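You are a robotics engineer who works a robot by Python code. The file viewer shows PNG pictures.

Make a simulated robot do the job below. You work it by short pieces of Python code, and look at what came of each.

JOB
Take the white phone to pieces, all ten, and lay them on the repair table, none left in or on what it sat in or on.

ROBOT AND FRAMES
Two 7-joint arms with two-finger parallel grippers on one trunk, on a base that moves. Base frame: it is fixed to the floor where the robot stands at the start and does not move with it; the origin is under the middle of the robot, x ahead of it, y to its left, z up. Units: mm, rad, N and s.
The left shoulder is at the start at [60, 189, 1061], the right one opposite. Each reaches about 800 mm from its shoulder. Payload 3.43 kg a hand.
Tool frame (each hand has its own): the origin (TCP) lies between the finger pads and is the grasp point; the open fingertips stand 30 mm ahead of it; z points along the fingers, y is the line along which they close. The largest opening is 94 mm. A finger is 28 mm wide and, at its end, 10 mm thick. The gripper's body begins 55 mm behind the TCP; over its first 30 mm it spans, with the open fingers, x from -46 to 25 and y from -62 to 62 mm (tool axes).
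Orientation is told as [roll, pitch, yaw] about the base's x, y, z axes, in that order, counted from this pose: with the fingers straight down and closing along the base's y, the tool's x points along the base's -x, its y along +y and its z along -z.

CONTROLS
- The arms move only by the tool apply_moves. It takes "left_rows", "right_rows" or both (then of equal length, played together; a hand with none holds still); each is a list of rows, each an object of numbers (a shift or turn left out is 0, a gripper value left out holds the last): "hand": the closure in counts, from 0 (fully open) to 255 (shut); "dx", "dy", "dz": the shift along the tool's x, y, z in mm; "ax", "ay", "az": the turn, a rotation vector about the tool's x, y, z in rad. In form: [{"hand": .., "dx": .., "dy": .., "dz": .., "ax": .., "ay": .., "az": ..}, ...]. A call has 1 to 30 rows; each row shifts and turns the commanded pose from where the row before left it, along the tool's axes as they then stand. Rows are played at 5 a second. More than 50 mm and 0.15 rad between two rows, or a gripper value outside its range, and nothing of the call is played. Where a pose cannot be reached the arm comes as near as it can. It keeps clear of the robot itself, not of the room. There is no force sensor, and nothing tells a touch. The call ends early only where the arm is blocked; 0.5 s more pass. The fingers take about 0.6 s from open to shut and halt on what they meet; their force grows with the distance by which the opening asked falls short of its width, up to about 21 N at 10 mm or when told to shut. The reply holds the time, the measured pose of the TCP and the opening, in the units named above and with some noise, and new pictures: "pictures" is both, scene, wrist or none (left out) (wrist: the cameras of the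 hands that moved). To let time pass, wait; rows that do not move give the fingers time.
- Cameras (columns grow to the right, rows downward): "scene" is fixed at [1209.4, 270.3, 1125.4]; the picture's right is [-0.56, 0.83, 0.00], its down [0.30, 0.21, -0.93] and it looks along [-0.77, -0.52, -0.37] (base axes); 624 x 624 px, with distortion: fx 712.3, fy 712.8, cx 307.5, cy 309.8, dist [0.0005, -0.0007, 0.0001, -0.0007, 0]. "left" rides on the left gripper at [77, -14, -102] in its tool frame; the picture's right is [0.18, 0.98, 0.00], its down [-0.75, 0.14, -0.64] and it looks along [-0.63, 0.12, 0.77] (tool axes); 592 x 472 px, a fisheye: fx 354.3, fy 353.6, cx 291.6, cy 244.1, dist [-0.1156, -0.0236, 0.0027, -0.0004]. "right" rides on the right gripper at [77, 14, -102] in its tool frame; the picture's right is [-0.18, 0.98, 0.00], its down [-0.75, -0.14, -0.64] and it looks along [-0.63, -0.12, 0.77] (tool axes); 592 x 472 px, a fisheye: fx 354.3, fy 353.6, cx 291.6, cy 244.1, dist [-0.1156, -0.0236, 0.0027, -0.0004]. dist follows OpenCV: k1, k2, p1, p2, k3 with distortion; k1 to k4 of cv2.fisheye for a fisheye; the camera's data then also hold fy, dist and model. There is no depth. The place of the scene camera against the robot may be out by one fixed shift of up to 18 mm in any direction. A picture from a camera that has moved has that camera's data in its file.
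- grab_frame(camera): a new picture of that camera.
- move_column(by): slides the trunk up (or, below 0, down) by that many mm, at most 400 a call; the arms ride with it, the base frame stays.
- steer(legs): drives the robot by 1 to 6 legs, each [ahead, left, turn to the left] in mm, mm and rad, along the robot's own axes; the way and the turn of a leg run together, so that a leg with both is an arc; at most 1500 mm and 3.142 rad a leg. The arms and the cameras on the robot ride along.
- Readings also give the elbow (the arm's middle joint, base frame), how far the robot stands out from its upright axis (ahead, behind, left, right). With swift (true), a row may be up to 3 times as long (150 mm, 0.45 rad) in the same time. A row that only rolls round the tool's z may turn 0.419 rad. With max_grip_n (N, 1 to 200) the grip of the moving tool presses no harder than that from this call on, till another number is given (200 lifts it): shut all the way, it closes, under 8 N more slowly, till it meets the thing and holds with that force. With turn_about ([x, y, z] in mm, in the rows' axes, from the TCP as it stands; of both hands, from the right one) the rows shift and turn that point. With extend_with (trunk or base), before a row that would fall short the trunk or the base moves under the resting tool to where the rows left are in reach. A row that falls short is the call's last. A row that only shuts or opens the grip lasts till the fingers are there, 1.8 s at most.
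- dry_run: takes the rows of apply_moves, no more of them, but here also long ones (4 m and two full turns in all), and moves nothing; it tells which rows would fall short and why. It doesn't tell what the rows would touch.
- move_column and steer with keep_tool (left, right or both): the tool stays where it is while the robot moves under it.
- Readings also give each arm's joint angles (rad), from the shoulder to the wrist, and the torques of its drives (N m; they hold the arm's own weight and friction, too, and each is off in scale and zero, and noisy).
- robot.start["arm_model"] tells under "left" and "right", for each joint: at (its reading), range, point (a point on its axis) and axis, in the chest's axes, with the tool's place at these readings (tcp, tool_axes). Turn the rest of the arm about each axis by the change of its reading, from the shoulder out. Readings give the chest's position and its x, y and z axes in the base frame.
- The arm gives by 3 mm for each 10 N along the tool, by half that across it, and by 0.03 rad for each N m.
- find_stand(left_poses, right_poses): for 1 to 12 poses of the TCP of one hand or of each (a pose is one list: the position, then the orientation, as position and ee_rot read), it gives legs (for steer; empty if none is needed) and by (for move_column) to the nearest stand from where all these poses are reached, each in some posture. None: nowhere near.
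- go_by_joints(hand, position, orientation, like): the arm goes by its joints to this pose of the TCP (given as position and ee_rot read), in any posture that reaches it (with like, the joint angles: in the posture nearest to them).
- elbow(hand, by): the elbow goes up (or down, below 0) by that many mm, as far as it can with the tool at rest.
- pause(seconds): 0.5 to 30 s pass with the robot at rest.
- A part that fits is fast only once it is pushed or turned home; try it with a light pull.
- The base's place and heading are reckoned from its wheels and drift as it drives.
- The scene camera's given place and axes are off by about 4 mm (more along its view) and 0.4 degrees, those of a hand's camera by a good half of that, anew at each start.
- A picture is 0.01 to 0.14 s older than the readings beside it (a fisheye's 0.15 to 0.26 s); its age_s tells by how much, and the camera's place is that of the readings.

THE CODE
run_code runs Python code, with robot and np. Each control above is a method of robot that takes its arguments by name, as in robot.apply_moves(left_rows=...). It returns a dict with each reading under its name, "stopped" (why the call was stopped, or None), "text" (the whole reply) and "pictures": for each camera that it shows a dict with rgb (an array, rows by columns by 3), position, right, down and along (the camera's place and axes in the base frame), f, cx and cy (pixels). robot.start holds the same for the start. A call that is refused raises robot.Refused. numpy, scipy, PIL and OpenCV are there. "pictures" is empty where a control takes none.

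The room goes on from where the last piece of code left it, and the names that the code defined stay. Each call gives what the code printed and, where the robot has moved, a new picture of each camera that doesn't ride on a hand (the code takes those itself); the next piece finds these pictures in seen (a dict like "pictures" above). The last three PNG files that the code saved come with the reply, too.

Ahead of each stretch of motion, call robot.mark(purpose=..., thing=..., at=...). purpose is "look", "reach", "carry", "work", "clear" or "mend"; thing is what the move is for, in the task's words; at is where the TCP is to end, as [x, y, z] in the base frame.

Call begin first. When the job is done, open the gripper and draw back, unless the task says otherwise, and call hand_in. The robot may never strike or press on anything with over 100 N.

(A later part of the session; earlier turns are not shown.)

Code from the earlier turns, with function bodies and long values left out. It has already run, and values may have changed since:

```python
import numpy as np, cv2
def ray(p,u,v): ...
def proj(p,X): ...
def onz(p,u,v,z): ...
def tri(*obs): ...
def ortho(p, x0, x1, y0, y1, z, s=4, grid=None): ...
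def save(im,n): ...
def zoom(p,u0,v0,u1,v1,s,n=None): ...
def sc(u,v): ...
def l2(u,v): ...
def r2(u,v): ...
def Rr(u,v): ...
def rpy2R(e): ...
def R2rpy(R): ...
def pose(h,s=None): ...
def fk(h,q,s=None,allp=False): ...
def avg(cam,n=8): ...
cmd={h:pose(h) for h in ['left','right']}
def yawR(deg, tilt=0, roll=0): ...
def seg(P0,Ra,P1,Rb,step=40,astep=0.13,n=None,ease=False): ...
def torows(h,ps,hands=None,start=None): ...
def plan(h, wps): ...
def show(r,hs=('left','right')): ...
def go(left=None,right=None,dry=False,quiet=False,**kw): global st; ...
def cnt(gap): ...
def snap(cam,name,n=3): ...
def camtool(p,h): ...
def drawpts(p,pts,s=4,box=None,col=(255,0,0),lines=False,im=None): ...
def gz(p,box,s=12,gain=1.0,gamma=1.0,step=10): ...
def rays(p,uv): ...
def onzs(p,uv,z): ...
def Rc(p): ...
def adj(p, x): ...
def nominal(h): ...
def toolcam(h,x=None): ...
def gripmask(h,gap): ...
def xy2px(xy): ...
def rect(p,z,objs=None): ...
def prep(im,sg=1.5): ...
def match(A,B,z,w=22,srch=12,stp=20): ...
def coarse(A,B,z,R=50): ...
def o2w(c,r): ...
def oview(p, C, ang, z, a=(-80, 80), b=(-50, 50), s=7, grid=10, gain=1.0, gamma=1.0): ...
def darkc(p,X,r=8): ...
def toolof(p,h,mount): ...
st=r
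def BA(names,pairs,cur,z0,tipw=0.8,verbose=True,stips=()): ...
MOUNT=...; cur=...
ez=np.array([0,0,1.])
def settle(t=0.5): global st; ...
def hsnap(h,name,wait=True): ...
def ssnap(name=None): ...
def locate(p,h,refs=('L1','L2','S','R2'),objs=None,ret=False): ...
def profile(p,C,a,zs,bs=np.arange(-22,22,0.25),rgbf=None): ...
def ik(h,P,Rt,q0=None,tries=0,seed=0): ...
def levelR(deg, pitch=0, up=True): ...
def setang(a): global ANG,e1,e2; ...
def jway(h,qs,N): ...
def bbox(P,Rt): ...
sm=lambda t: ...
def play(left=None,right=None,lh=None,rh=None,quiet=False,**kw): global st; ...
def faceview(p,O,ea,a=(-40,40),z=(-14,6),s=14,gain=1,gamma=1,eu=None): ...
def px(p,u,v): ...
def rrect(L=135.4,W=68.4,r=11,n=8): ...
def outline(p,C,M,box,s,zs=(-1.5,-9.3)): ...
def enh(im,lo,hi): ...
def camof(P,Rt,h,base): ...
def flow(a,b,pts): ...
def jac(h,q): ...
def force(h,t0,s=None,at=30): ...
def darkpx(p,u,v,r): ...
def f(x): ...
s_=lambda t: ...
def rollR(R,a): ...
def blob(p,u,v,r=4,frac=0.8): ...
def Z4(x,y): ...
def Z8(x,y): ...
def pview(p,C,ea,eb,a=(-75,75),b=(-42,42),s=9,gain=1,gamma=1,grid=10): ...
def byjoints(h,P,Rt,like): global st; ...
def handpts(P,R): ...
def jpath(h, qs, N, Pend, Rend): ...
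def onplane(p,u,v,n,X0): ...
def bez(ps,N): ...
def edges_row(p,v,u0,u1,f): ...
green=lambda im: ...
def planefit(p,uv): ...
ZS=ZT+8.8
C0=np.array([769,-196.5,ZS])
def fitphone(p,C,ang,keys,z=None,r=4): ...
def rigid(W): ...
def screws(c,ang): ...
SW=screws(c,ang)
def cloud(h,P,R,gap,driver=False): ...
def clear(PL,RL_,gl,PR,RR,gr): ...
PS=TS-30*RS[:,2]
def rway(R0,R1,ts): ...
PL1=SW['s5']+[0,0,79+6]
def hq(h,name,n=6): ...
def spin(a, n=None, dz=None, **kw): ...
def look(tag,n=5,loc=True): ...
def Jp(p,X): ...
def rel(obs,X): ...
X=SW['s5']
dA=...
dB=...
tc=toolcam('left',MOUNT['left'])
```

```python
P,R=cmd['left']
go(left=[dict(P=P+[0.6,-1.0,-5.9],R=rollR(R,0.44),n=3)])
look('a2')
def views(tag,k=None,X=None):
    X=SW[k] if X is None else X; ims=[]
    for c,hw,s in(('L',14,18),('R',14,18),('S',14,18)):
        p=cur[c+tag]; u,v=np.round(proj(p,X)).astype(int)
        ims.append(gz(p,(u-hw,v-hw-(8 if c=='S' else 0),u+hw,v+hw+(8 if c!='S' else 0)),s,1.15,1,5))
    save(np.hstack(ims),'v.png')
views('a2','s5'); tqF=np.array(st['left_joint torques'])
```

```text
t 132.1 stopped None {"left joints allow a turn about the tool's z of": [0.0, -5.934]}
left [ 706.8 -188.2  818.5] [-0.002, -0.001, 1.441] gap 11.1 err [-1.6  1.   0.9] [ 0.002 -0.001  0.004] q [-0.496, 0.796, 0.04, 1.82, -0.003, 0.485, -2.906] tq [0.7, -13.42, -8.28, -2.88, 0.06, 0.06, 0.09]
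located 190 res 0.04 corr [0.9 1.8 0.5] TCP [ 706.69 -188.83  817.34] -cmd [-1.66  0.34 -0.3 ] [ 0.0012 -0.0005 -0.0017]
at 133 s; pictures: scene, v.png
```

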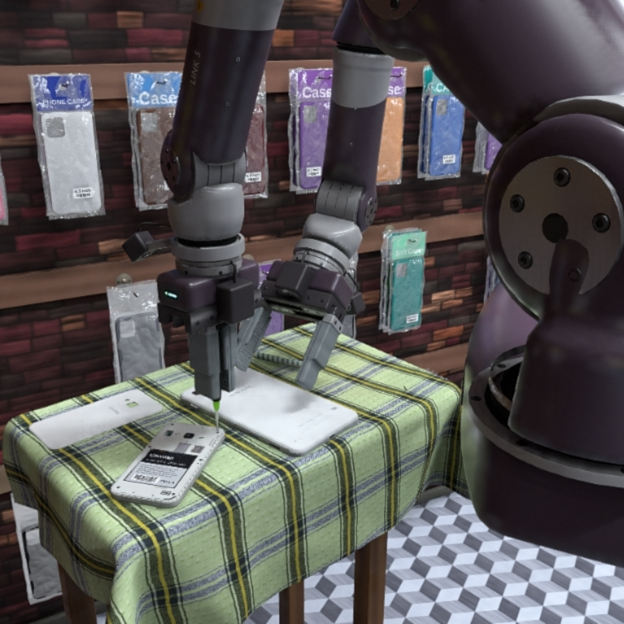

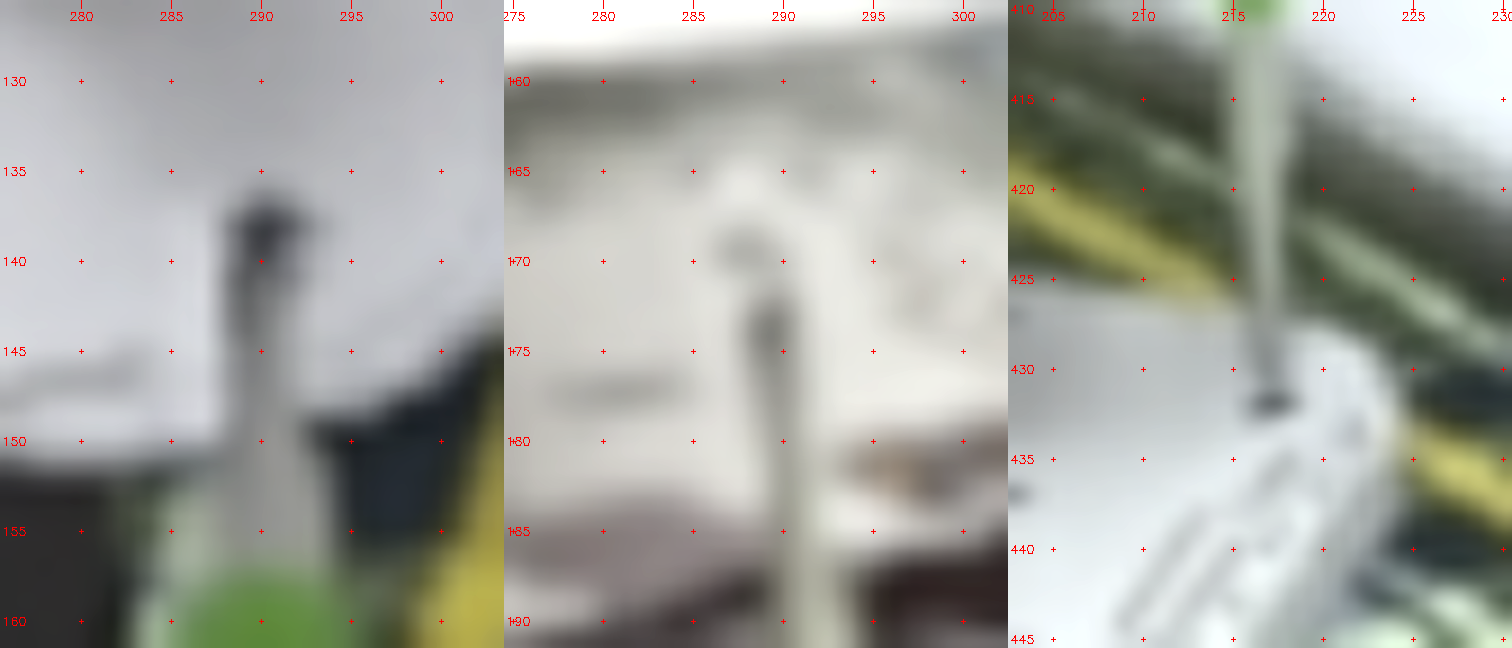

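```python
print(rel([(cur['La2'],(289.9,140.8),(290.2,138.6),(1,.7)),(cur['R35'],(289.0,171.8),(288.0,169.4),(1,.4)),(cur['S37'],(217.0,430.8),(217.2,432),(1,.6))],SW['s5']))
def tqavg(h,n=6):
    return np.mean([robot.grab_frame(camera='scene').get(h+'_joint torques',st[h+'_joint torques']) for i in range(n)],0)
r=robot.grab_frame(camera='scene'); print(list(r.keys())); tqF=tqavg('left'); print(tqF)
P,R=cmd['left']; PS5=P+[0.3,-0.3,-3.8]
robot.mark(purpose='work',thing='screw',at=[float(x) for x in PS5])
go(left=[dict(P=PS5,n=2)])
look('a3'); views('a3','s5')
def F(h='left',t0=None,at=79): return force(h,tqF if t0 is None else t0,dict(st,**{h+'_joint torques':tqavg(h)}),at)
print(F())
```

```text
(array([0.19, 0.41, 1.89]), array([-0.11, -0.16, -0.02,  0.07,  0.31, -0.11]))
['stopped', 'text', 'taken', 'pictures']
[  0.09 -13.61  -8.4   -2.69   0.    -0.04   0.11]
t 133.4 stopped None {"left joints allow a turn about the tool's z of": [0.0, -5.934]}
left [ 707.9 -189.4  816.8] [0.0, 0.002, 1.443] gap 11.1 err [-0.8  0.1  3. ] [-0.     0.002  0.002] q [-0.492, 0.798, 0.044, 1.822, -0.003, 0.476, -2.906] tq [0.83, -12.42, -7.65, -2.19, 0.02, 0.12, 0.03]
located 190 res 0.05 corr [ 1.4  0.3 -0.6] TCP [ 707.6  -188.8   815.88] -cmd [-1.05  0.67  2.04] [ 0.0007 -0.0001  0.0005]
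[ 0.9 -0.  -1.9]
at 134 s; pictures: scene, v.png
```

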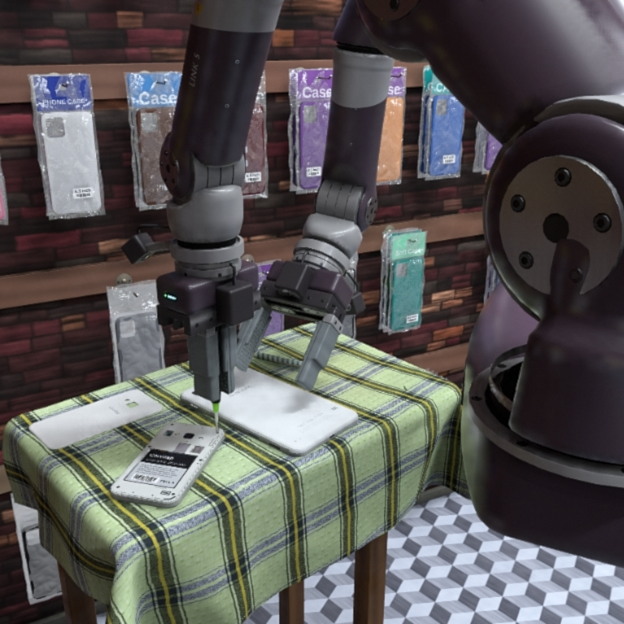

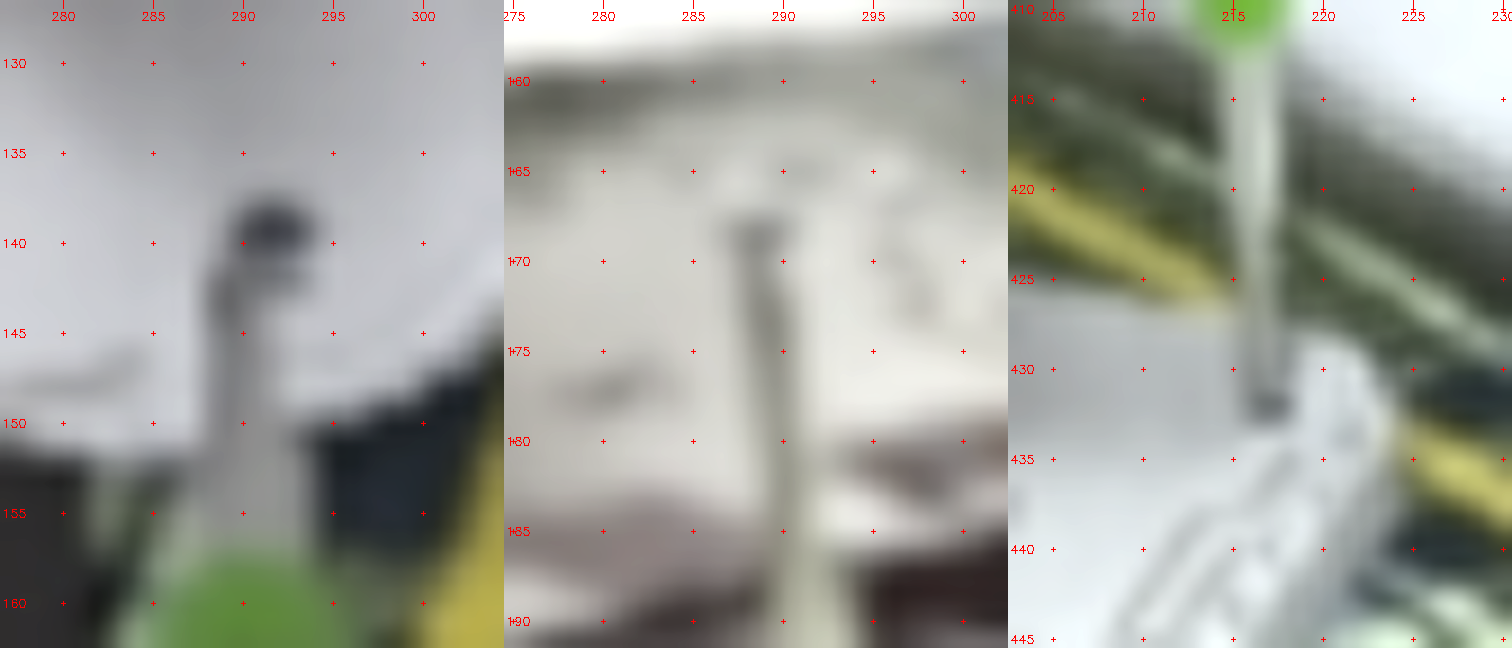

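```python
P,R=cmd['left']; PS5=P+[-0.7,0,-0.6]
go(left=[dict(P=PS5,R=rollR(R,-0.1),n=1)],quiet=True)
spin(-np.pi+0.1)
look('a4'); views('a4','s5'); print(F())
save(np.vstack([oview(cur[n],C0,18,ZS,(-75,75),(-42,42),7,10,1.0,1.2) for n in('Sa3','Sa4')]),'b.png')
```

```text
t 136.5 stopped None {"left joints allow a turn about the tool's z of": [3.142, -2.793]}
left [ 708.  -187.7  815. ] [-0.001, -0.002, -1.7] gap 11.1 err [0.  1.8 1.8] [ 0.001 -0.002  0.003] q [-0.494, 0.764, 0.113, 1.777, 0.0, 0.485, 0.232] tq [1.07, -11.44, -7.25, -2.19, 0.02, -0.18, 0.09]
located 121 res 0.1 corr [ 0.8 -1.3 -0.2] TCP [ 707.62 -189.01  815.05] -cmd [-0.34  0.45  1.81] [-0.0007  0.0029 -0.0013]
[ 0.8 -1.  -5.6]
at 137 s; pictures: scene, v.png, b.png
```

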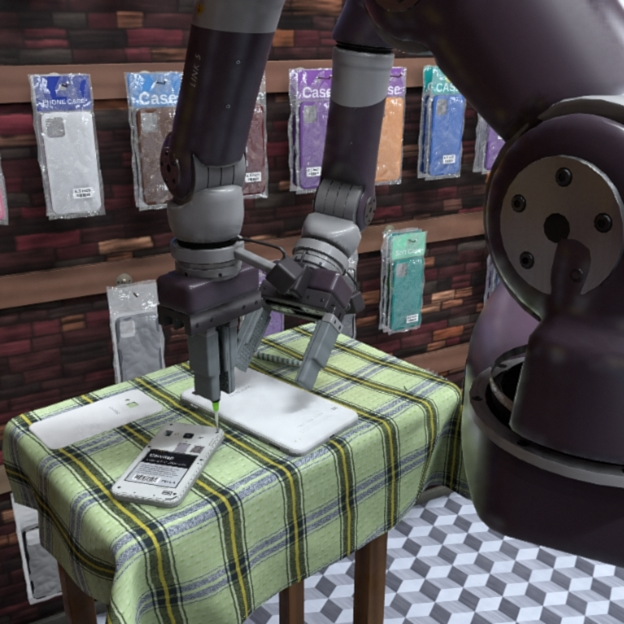

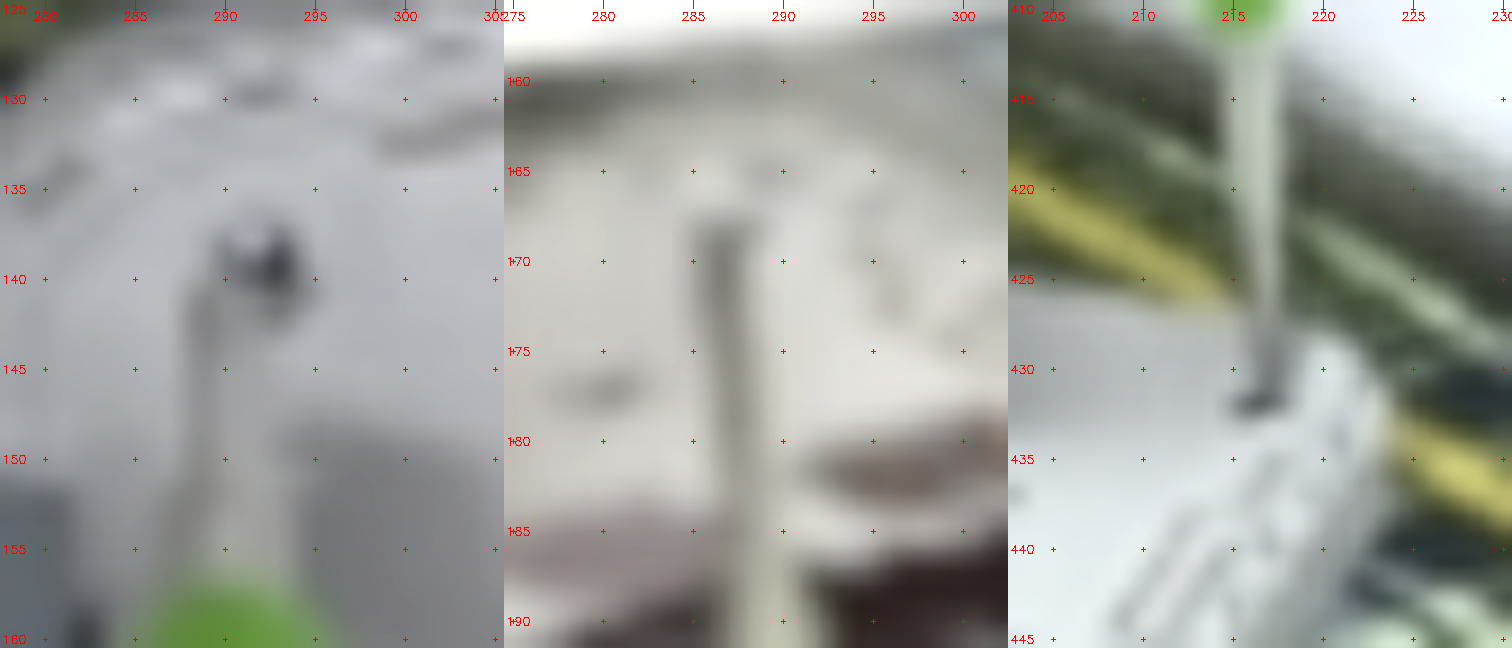

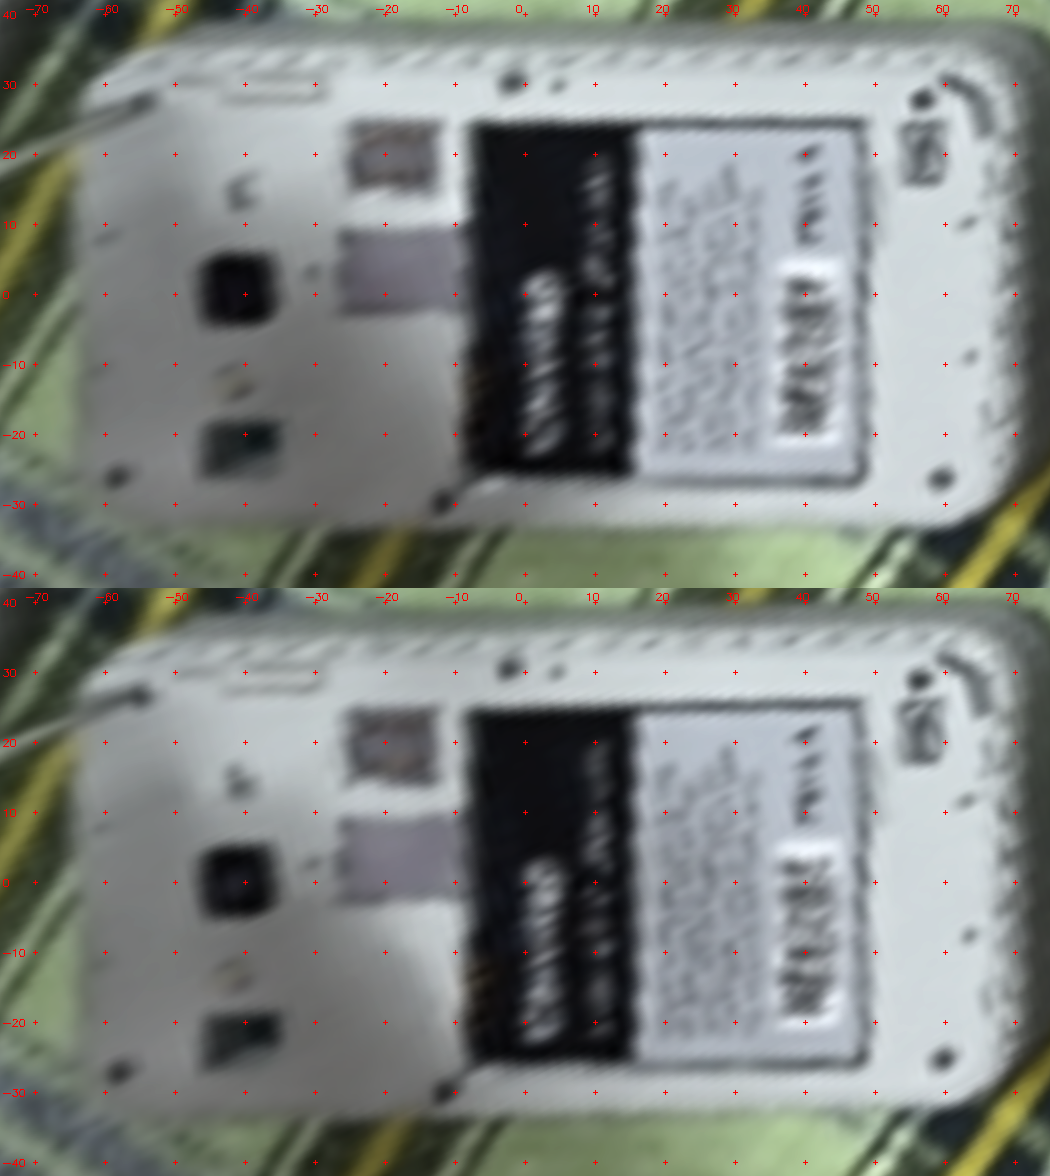

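```python
spin(-2.72)
look('a5'); views('a5','s5'); print(F())
def nose(p,X):
    # centroid of the green nose near the place where it is expected
    u,v=np.round(proj(p,X)).astype(int); r=14; im=p['rgb'][v-r:v+r+1,u-r:u+r+1].astype(float)
    g=np.clip(im[...,1]-0.5*(im[...,0]+im[...,2])-35,0,40)*(im[...,2]<0.62*im[...,1]); vv,uu=np.mgrid[v-r:v+r+1,u-r:u+r+1]
    return (g*uu).sum()/g.sum(),(g*vv).sum()/g.sum()
def shift(pa,pb,box):
    a=cv2.cvtColor(pa['rgb'],cv2.COLOR_RGB2GRAY).astype(np.float32); b=cv2.cvtColor(pb['rgb'],cv2.COLOR_RGB2GRAY).astype(np.float32)
    t=a[box[1]:box[3],box[0]:box[2]]; w=np.array([[1,0,box[0]],[0,1,box[1]]],np.float32)
    c,w=cv2.findTransformECC(t,b,w,cv2.MOTION_TRANSLATION,(3,100,1e-6),None,1); return (w[:,2]-box[:2]).round(2)
for t in('a3','a4','a5'):
    print(t,'R nose',np.round(nose(cur['R'+t],SW['s5']+[0,0,31]),2),'bg',shift(cur['Ra3'],cur['R'+t],(130,150,175,180)),'lens',shift(cur['Ra3'],cur['R'+t],(255,175,278,188)),'S nose',np.round(nose(cur['S'+t],SW['s5']+[0,0,31]),2))
save(np.vstack([oview(cur[n],C0,18,ZS,(-75,75),(-42,42),7,10,1.0,1.2) for n in('Sa4','Sa5')]),'b.png')
```

```text
t 138.7 stopped None {"left joints allow a turn about the tool's z of": [5.934, 0.0]}
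left [ 707.  -189.8  815.8] [0.001, -0.001, 1.022] gap 11.1 err [-1.  -0.3  2.6] [-0.001 -0.001  0.001] q [-0.492, 0.738, 0.164, 1.742, 0.002, 0.494, 2.95] tq [-0.21, -11.99, -6.68, -1.68, 0.01, -0.08, 0.08]
located 161 res 0.04 corr [ 1.4  0.2 -0.7] TCP [ 706.96 -190.02  815.7 ] -cmd [-0.99 -0.56  2.46] [ 0.0001  0.0009 -0.0028]
[ 0.2 -0.  -4.4]
a3 R nose [294.68 213.99] bg [0. 0.] lens [0. 0.] S nose [215.36 407.11]
a4 R nose [292.07 214.14] bg [-0.59  0.64] lens [-0.71  0.53] S nose [215.3  406.15]
a5 R nose [293.05 214.28] bg [-0.57  0.64] lens [-0.59  0.4 ] S nose [215.08 406.46]
at 139 s; pictures: scene, v.png, b.png
```

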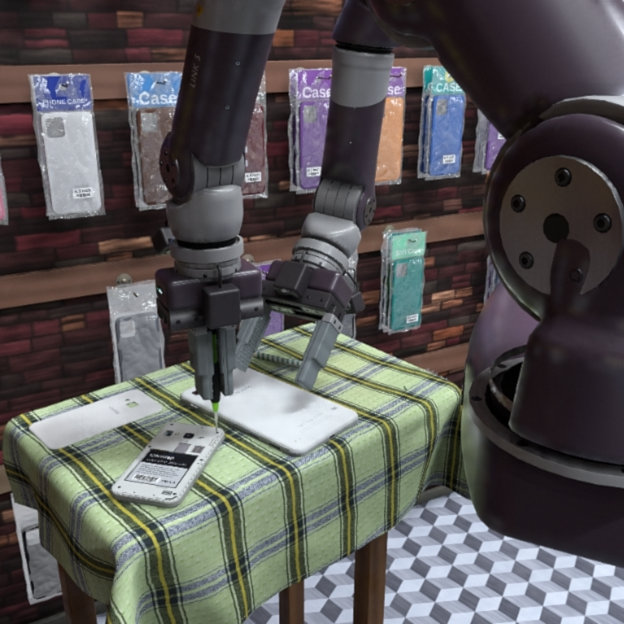

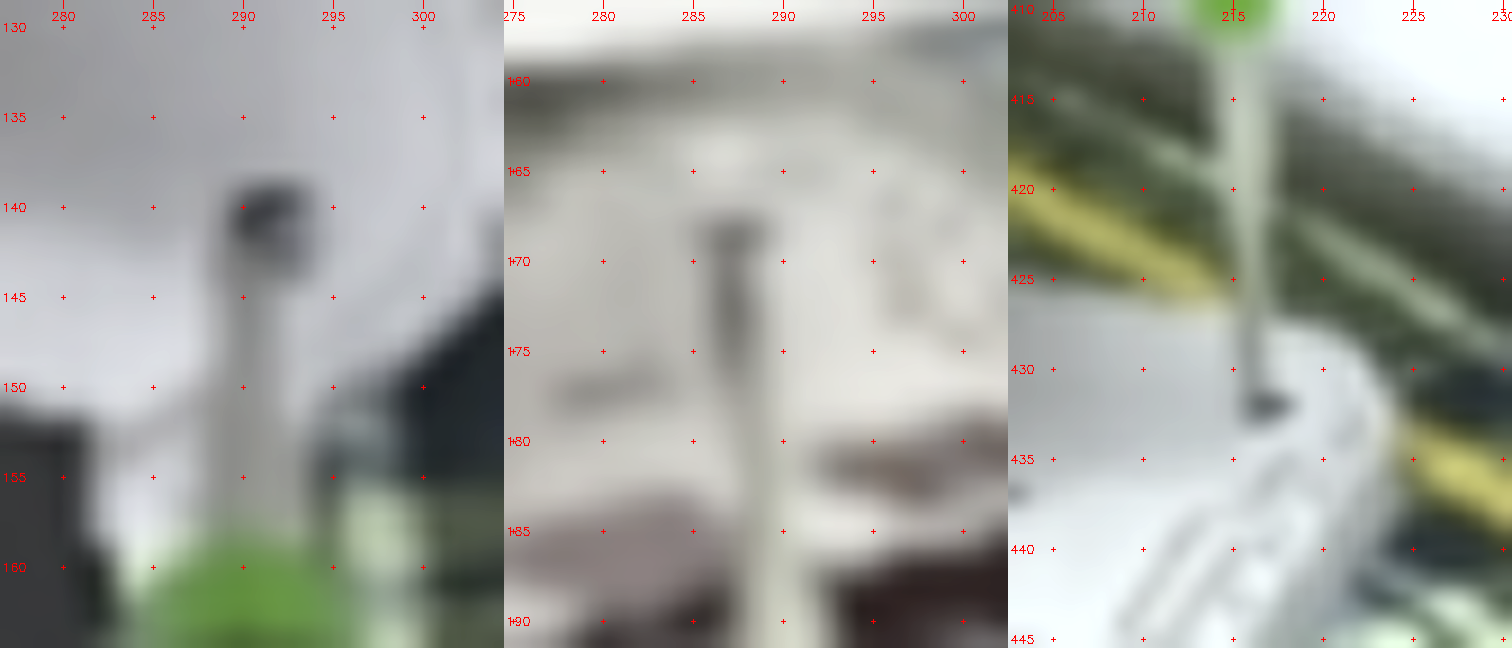

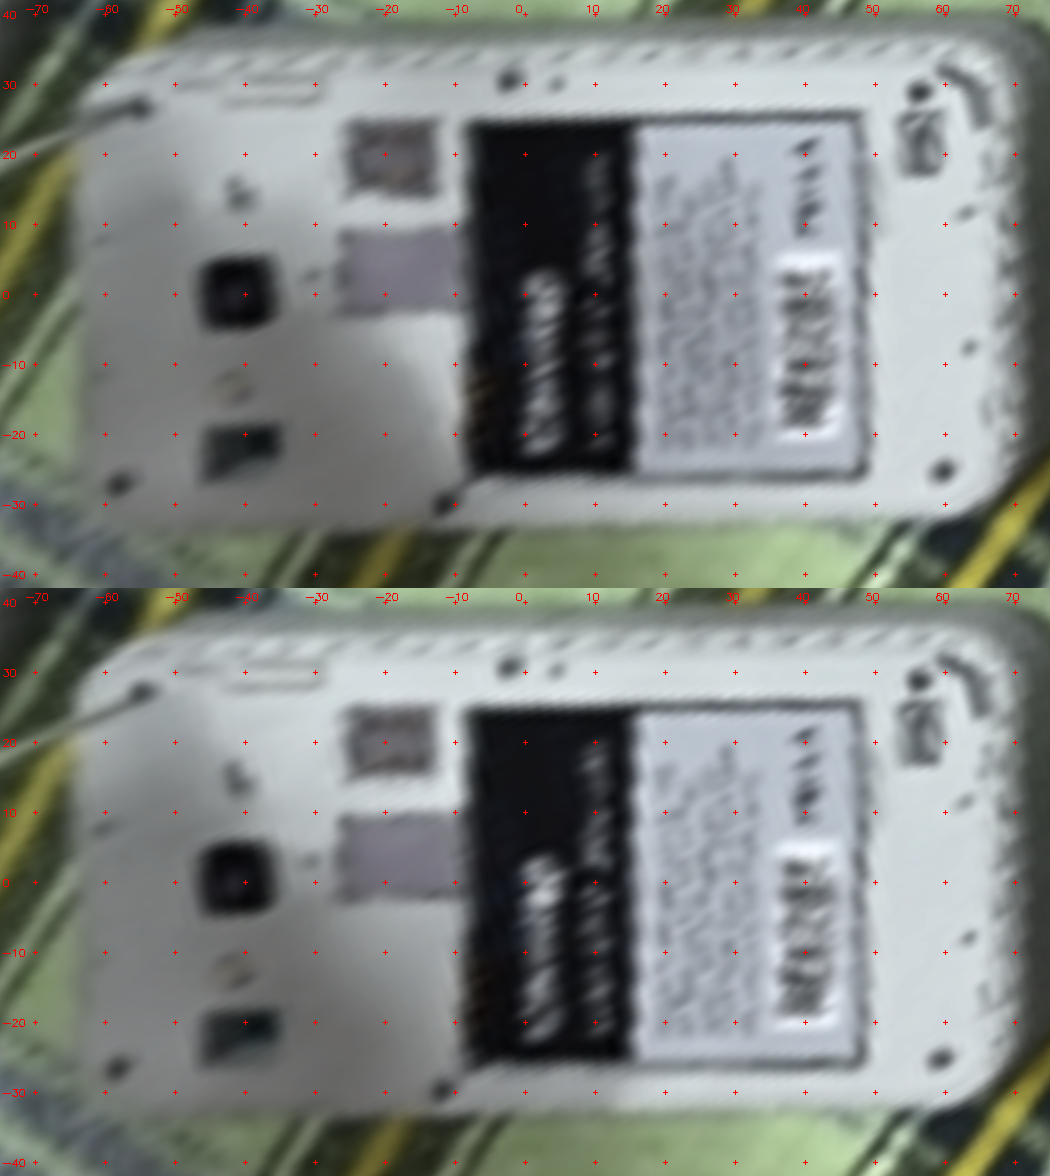

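```python
ECC=np.array([-0.2,-0.95,0])
def Rj(y): return rpy2R([0,0,y])
def tipway(A,ys,zs):
    return [(np.array([A[0],A[1],z])-Rj(y)@ECC,Rj(y)) for y,z in zip(ys,zs)]
def yaw_now():
    R=cmd['left'][1]; return np.arctan2(-R[1,0],-R[0,0])
Y0=np.radians(-252)-0.44; Y1=Y0+np.pi+2.72
print(Y0,Y1,np.abs(Rj(Y1)-cmd['left'][1]).max())
A5=np.array([707.9,-189.5]); ZP=cmd['left'][0][2]; print(ZP)
def rewind(A,zup,zend,**kw):
    ys=[Y1]+list(np.linspace(Y1,Y0,15)[1:])+[Y0]; zs=[zup]*15+[zend]
    return play(left=tipway(A,ys,zs),swift=True,**kw)
def stroke(A,z,**kw):
    ys=list(np.linspace(Y0,Y1,15)[1:]); return play(left=tipway(A,ys,[z]*14),swift=True,**kw)
rewind(A5,ZP+4.8,ZP+4.8)
look('a6'); views('a6','s5'); tqF=tqavg('left')
```

```text
-4.838229715025711 1.0233629385640826 5.551115123125783e-16
813.2429371843091
t 142.7 stopped None {"left joints allow a turn about the tool's z of": [0.0, -5.934]}
left [ 707.2 -188.6  817. ] [0.001, -0.001, 1.438] gap 11.1 err [ 0.3  1.  -1. ] [-0.001 -0.001  0.007] q [-0.494, 0.681, 0.258, 1.689, 0.002, 0.51, -2.913] tq [0.44, -13.68, -8.63, -2.64, 0.07, -0.08, 0.02]
located 197 res 0.04 corr [ 1.   1.5 -0.3] TCP [ 706.61 -189.15  818.64] -cmd [-0.32  0.43  0.6 ] [ 0.0001  0.0028 -0.0022]
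at 143 s; pictures: scene, v.png
```

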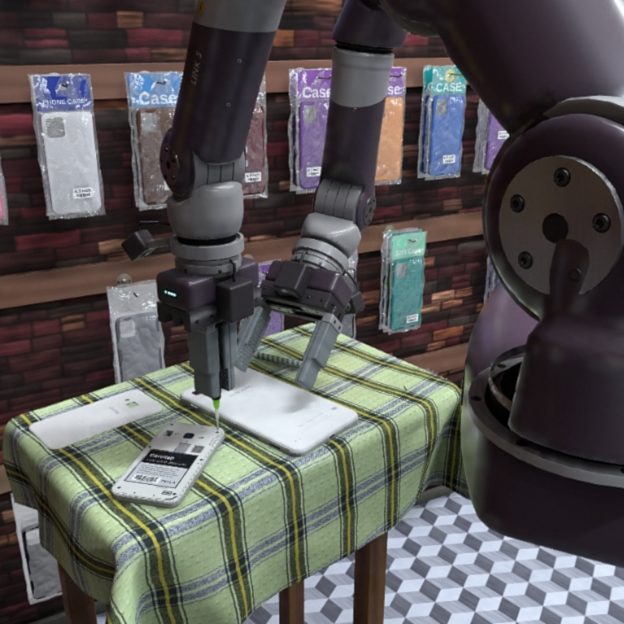

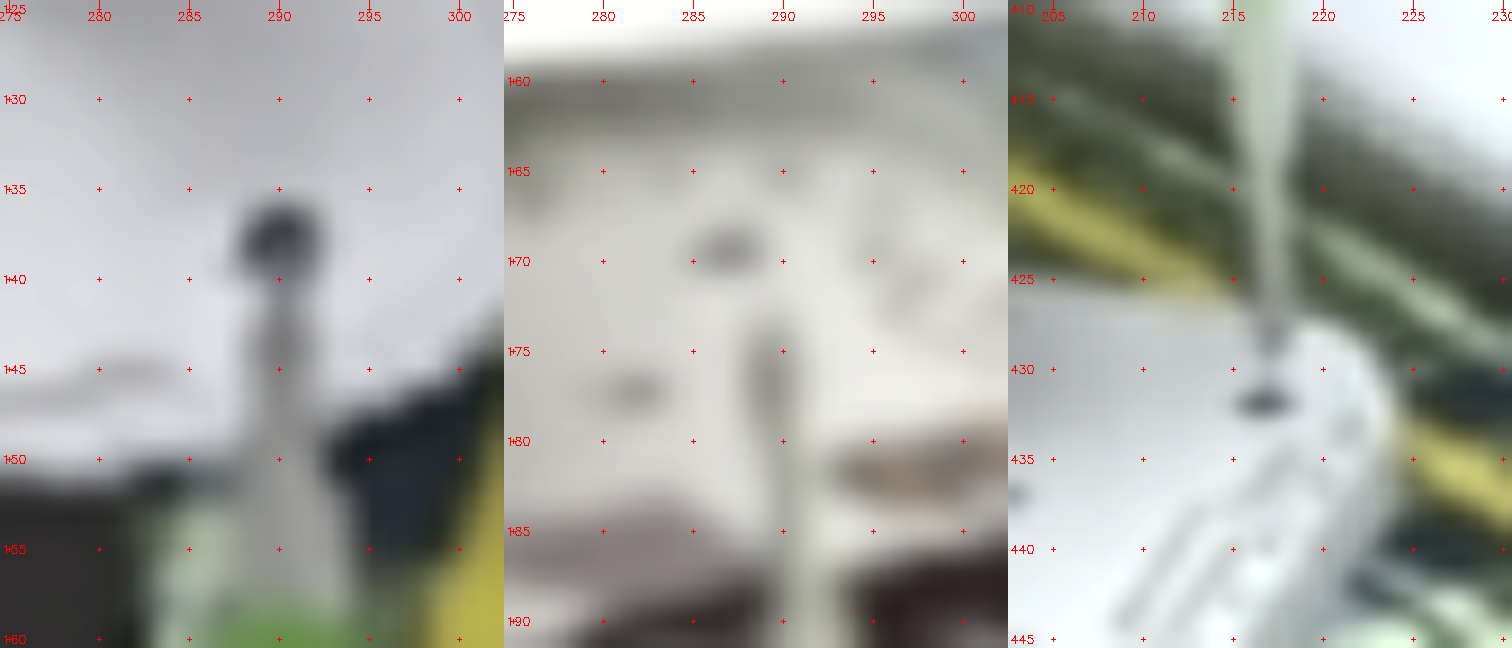

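```python
ECC=np.array([-0.8,-0.92,0]); A5=np.array([707.9,-189.8])
play(left=tipway(A5,[Y0]*3,[ZP+3.6,ZP+1.6,ZP]))
look('a7'); views('a7','s5'); print(F())
print('R nose',np.round(nose(cur['Ra7'],SW['s5']+[0,0,31]),2),'bg',shift(cur['Ra3'],cur['Ra7'],(130,150,175,180)))
```

```text
t 144.0 stopped None {"left joints allow a turn about the tool's z of": [0.0, -5.934]}
left [ 706.2 -192.   815.4] [0.001, 0.002, 1.442] gap 11.1 err [-0.7 -1.5  2.2] [-0.001  0.002  0.003] q [-0.494, 0.696, 0.258, 1.676, 0.002, 0.508, -2.909] tq [-0.45, -9.97, -7.09, -2.17, 0.11, -0.2, 0.03]
located 200 res 0.04 corr [ 1.2 -0.   0.4] TCP [ 705.55 -191.09  815.52] -cmd [-1.34 -0.61  2.28] [-0.0011  0.0016 -0.001 ]
[-0.1 -0.5 -7.1]
R nose [291.23 214.21] bg [-0.65  0.78]
at 145 s; pictures: scene, v.png
```

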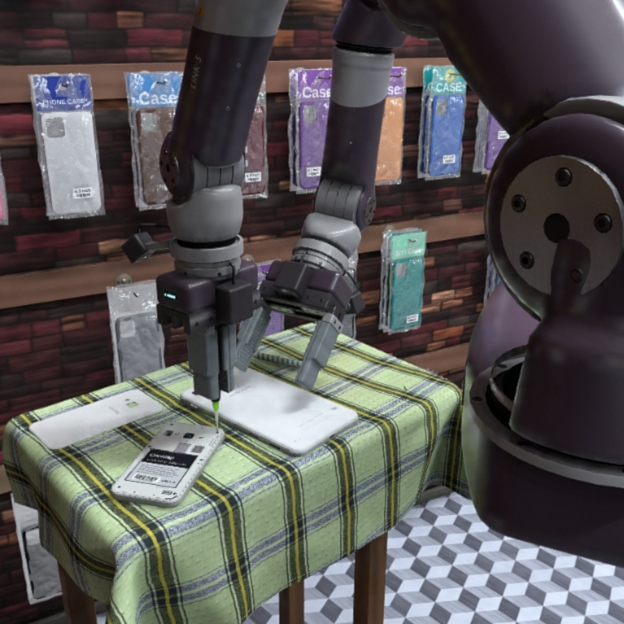

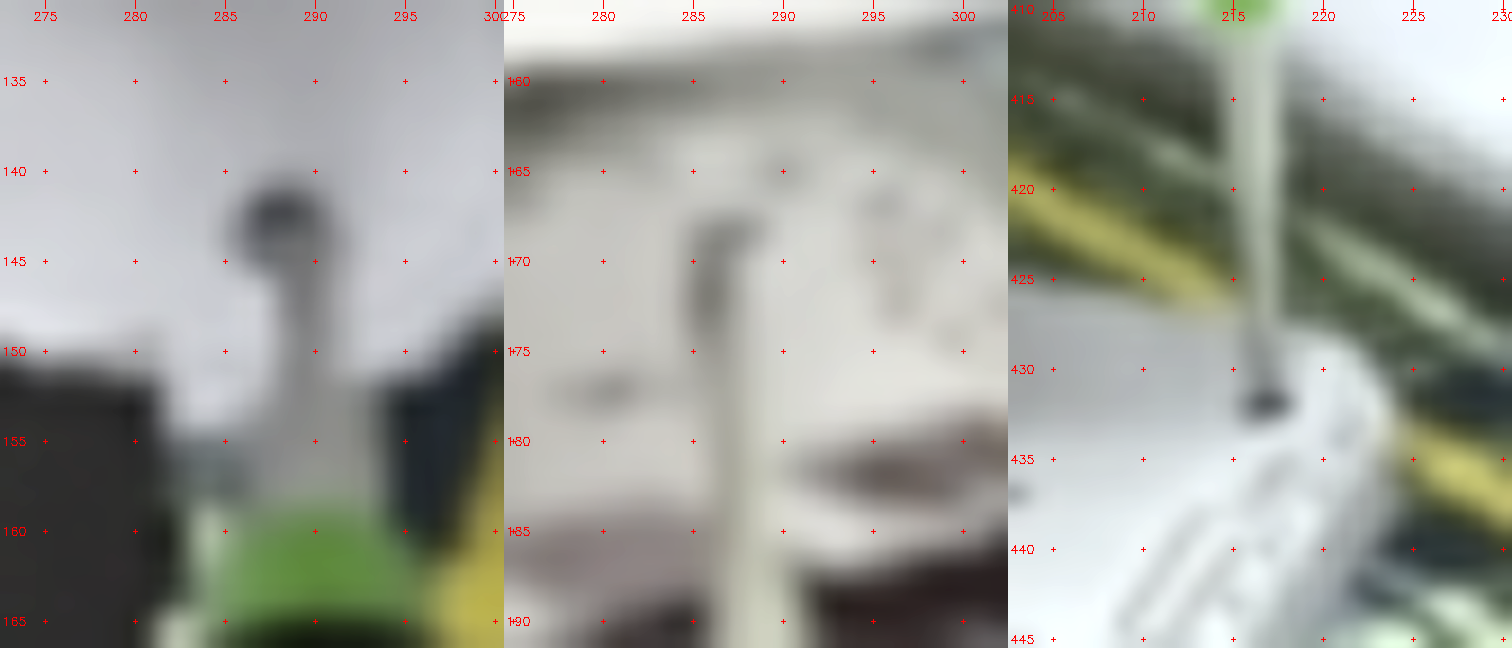

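```python
A5=np.array([708.2,-189.6])
stroke(A5,ZP)
look('a8'); views('a8','s5'); print(F())
print('R nose',np.round(nose(cur['Ra8'],SW['s5']+[0,0,31]),2),'bg',shift(cur['Ra3'],cur['Ra8'],(130,150,175,180)))
save(np.vstack([oview(cur[n],C0,18,ZS,(-75,75),(-42,42),7,10,1.0,1.2) for n in('Sa7','Sa8')]),'b.png')
```

```text
t 148.0 stopped None {"left joints allow a turn about the tool's z of": [5.934, 0.0]}
left [ 706.3 -189.7  815.5] [0.002, 0.001, 1.027] gap 11.1 err [-0.7  0.1  2.3] [-0.002  0.001 -0.004] q [-0.492, 0.674, 0.33, 1.637, 0.003, 0.499, 2.951] tq [0.35, -12.02, -7.68, -2.36, -0.15, -0.48, 0.09]
located 172 res 0.04 corr [ 1.2  0.8 -0.6] TCP [ 706.93 -189.6   815.65] -cmd [-0.07  0.21  2.4 ] [-0.0017  0.0027  0.0032]
[ 1.  -1.7 -4.6]
R nose [292.62 214.69] bg [-0.59  0.6 ]
at 148 s; pictures: scene, v.png, b.png
```

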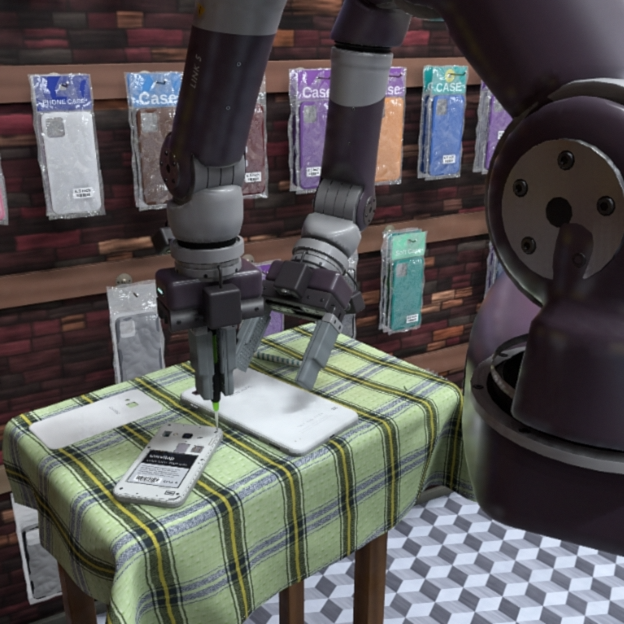

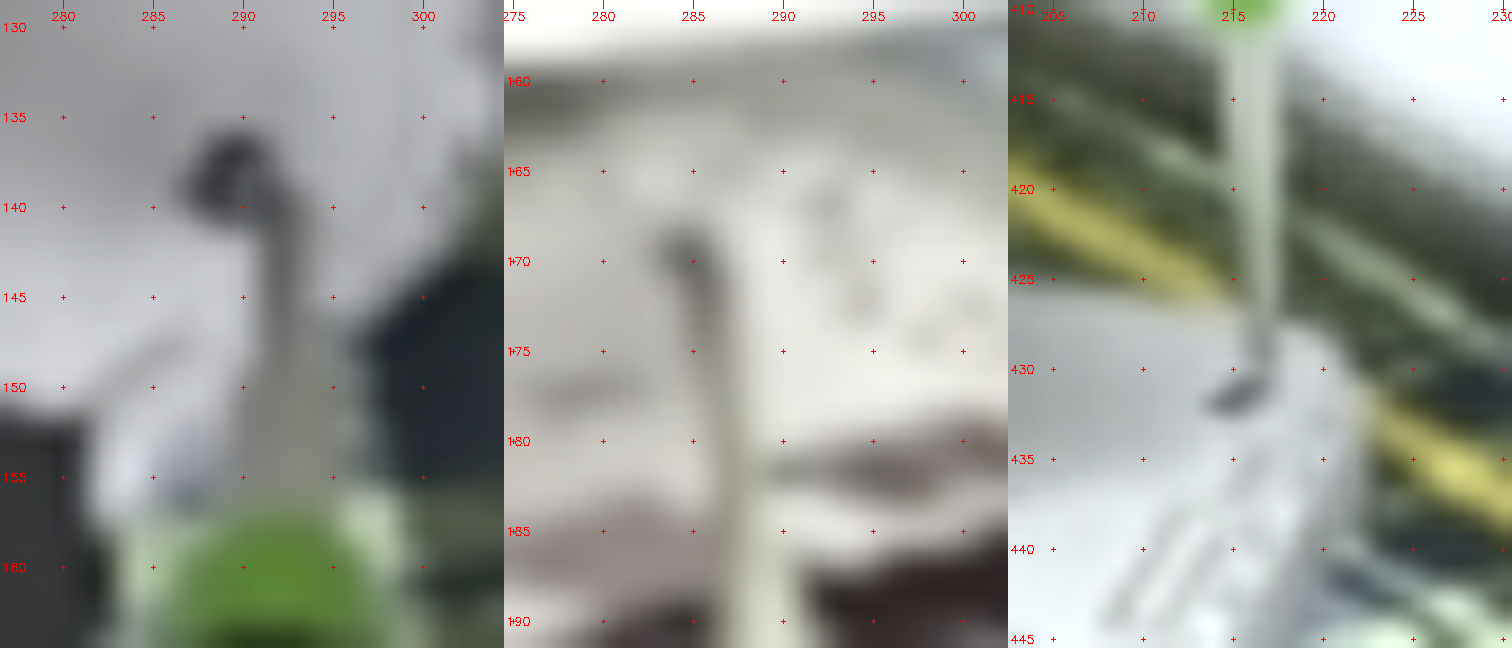

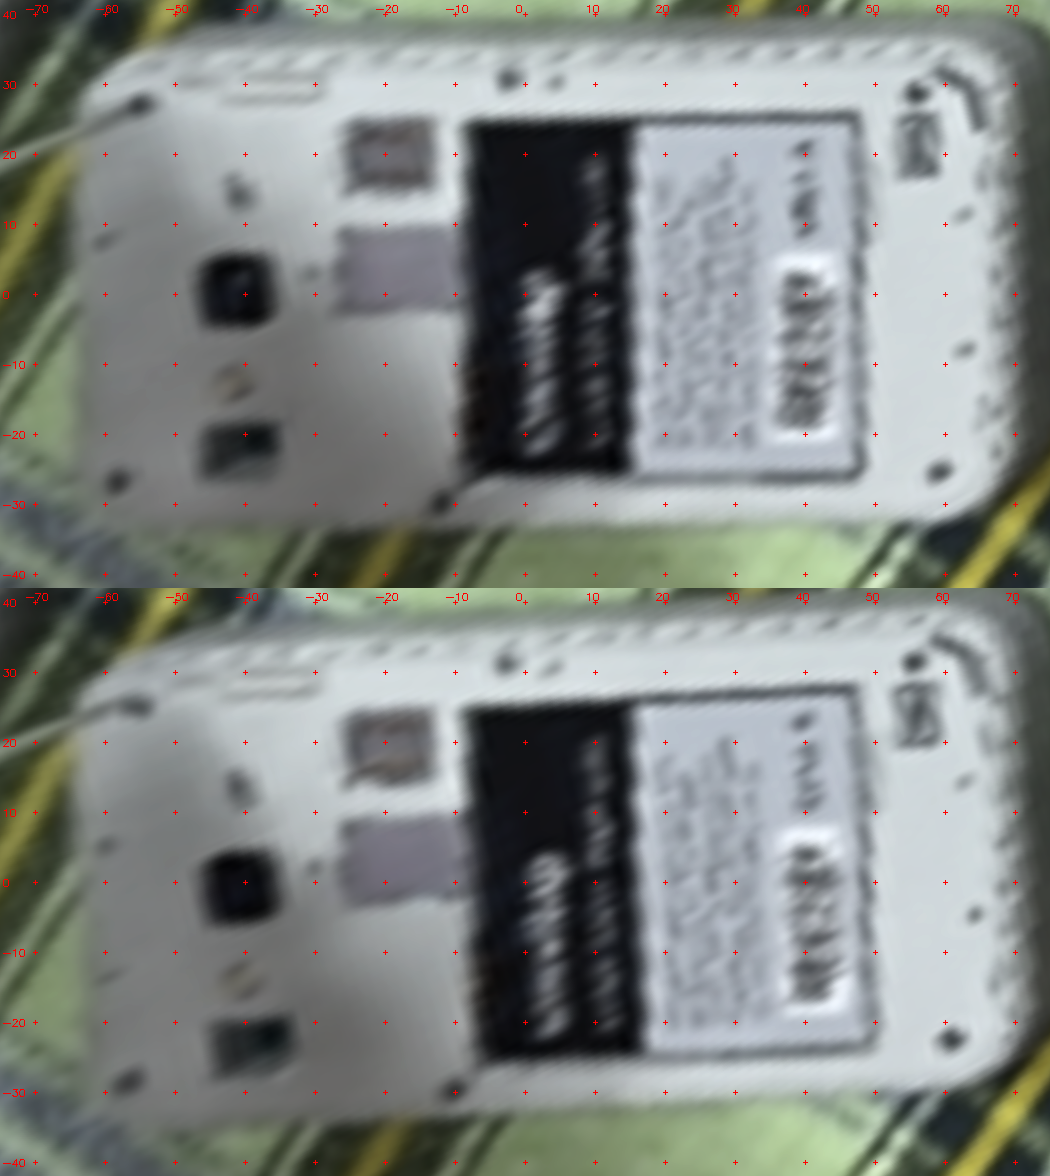

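```python
ECC=np.array([0.,0.2,0]); A5=np.array([708.3,-190.8])
rewind(A5,ZP+6.5,ZP+6.5)
look('a9',8); views('a9','s5'); tqF=tqavg('left')
ims=[]
for t in('a1','a6','a9'):
    ims.append(np.vstack([gz(cur['R'+t],(276,160,300,180),20,1.1,1.3,5),gz(cur['S'+t],(204,424,228,440),20,1.1,1.3,5),gz(cur['L'+t],(278,128,302,148),20,1.1,1.3,5)]))
save(np.hstack(ims),'b.png')
```

```text
t 152.1 stopped None {"left joints allow a turn about the tool's z of": [0.0, -5.934]}
left [ 707.9 -191.5  821.8] [-0.002, -0.001, 1.446] gap 11.1 err [-0.6 -0.7  2.1] [ 0.002 -0.001 -0.001] q [-0.49, 0.637, 0.379, 1.6, -0.002, 0.527, -2.906] tq [-0.18, -13.87, -8.95, -2.6, -0.09, 0.0, 0.08]
located 210 res 0.05 corr [ 0.9  0.6 -0.2] TCP [ 707.31 -190.61  820.57] -cmd [-1.19  0.21  0.83] [ 0.0042 -0.0007  0.0021]
at 153 s; pictures: scene, v.png, b.png
```

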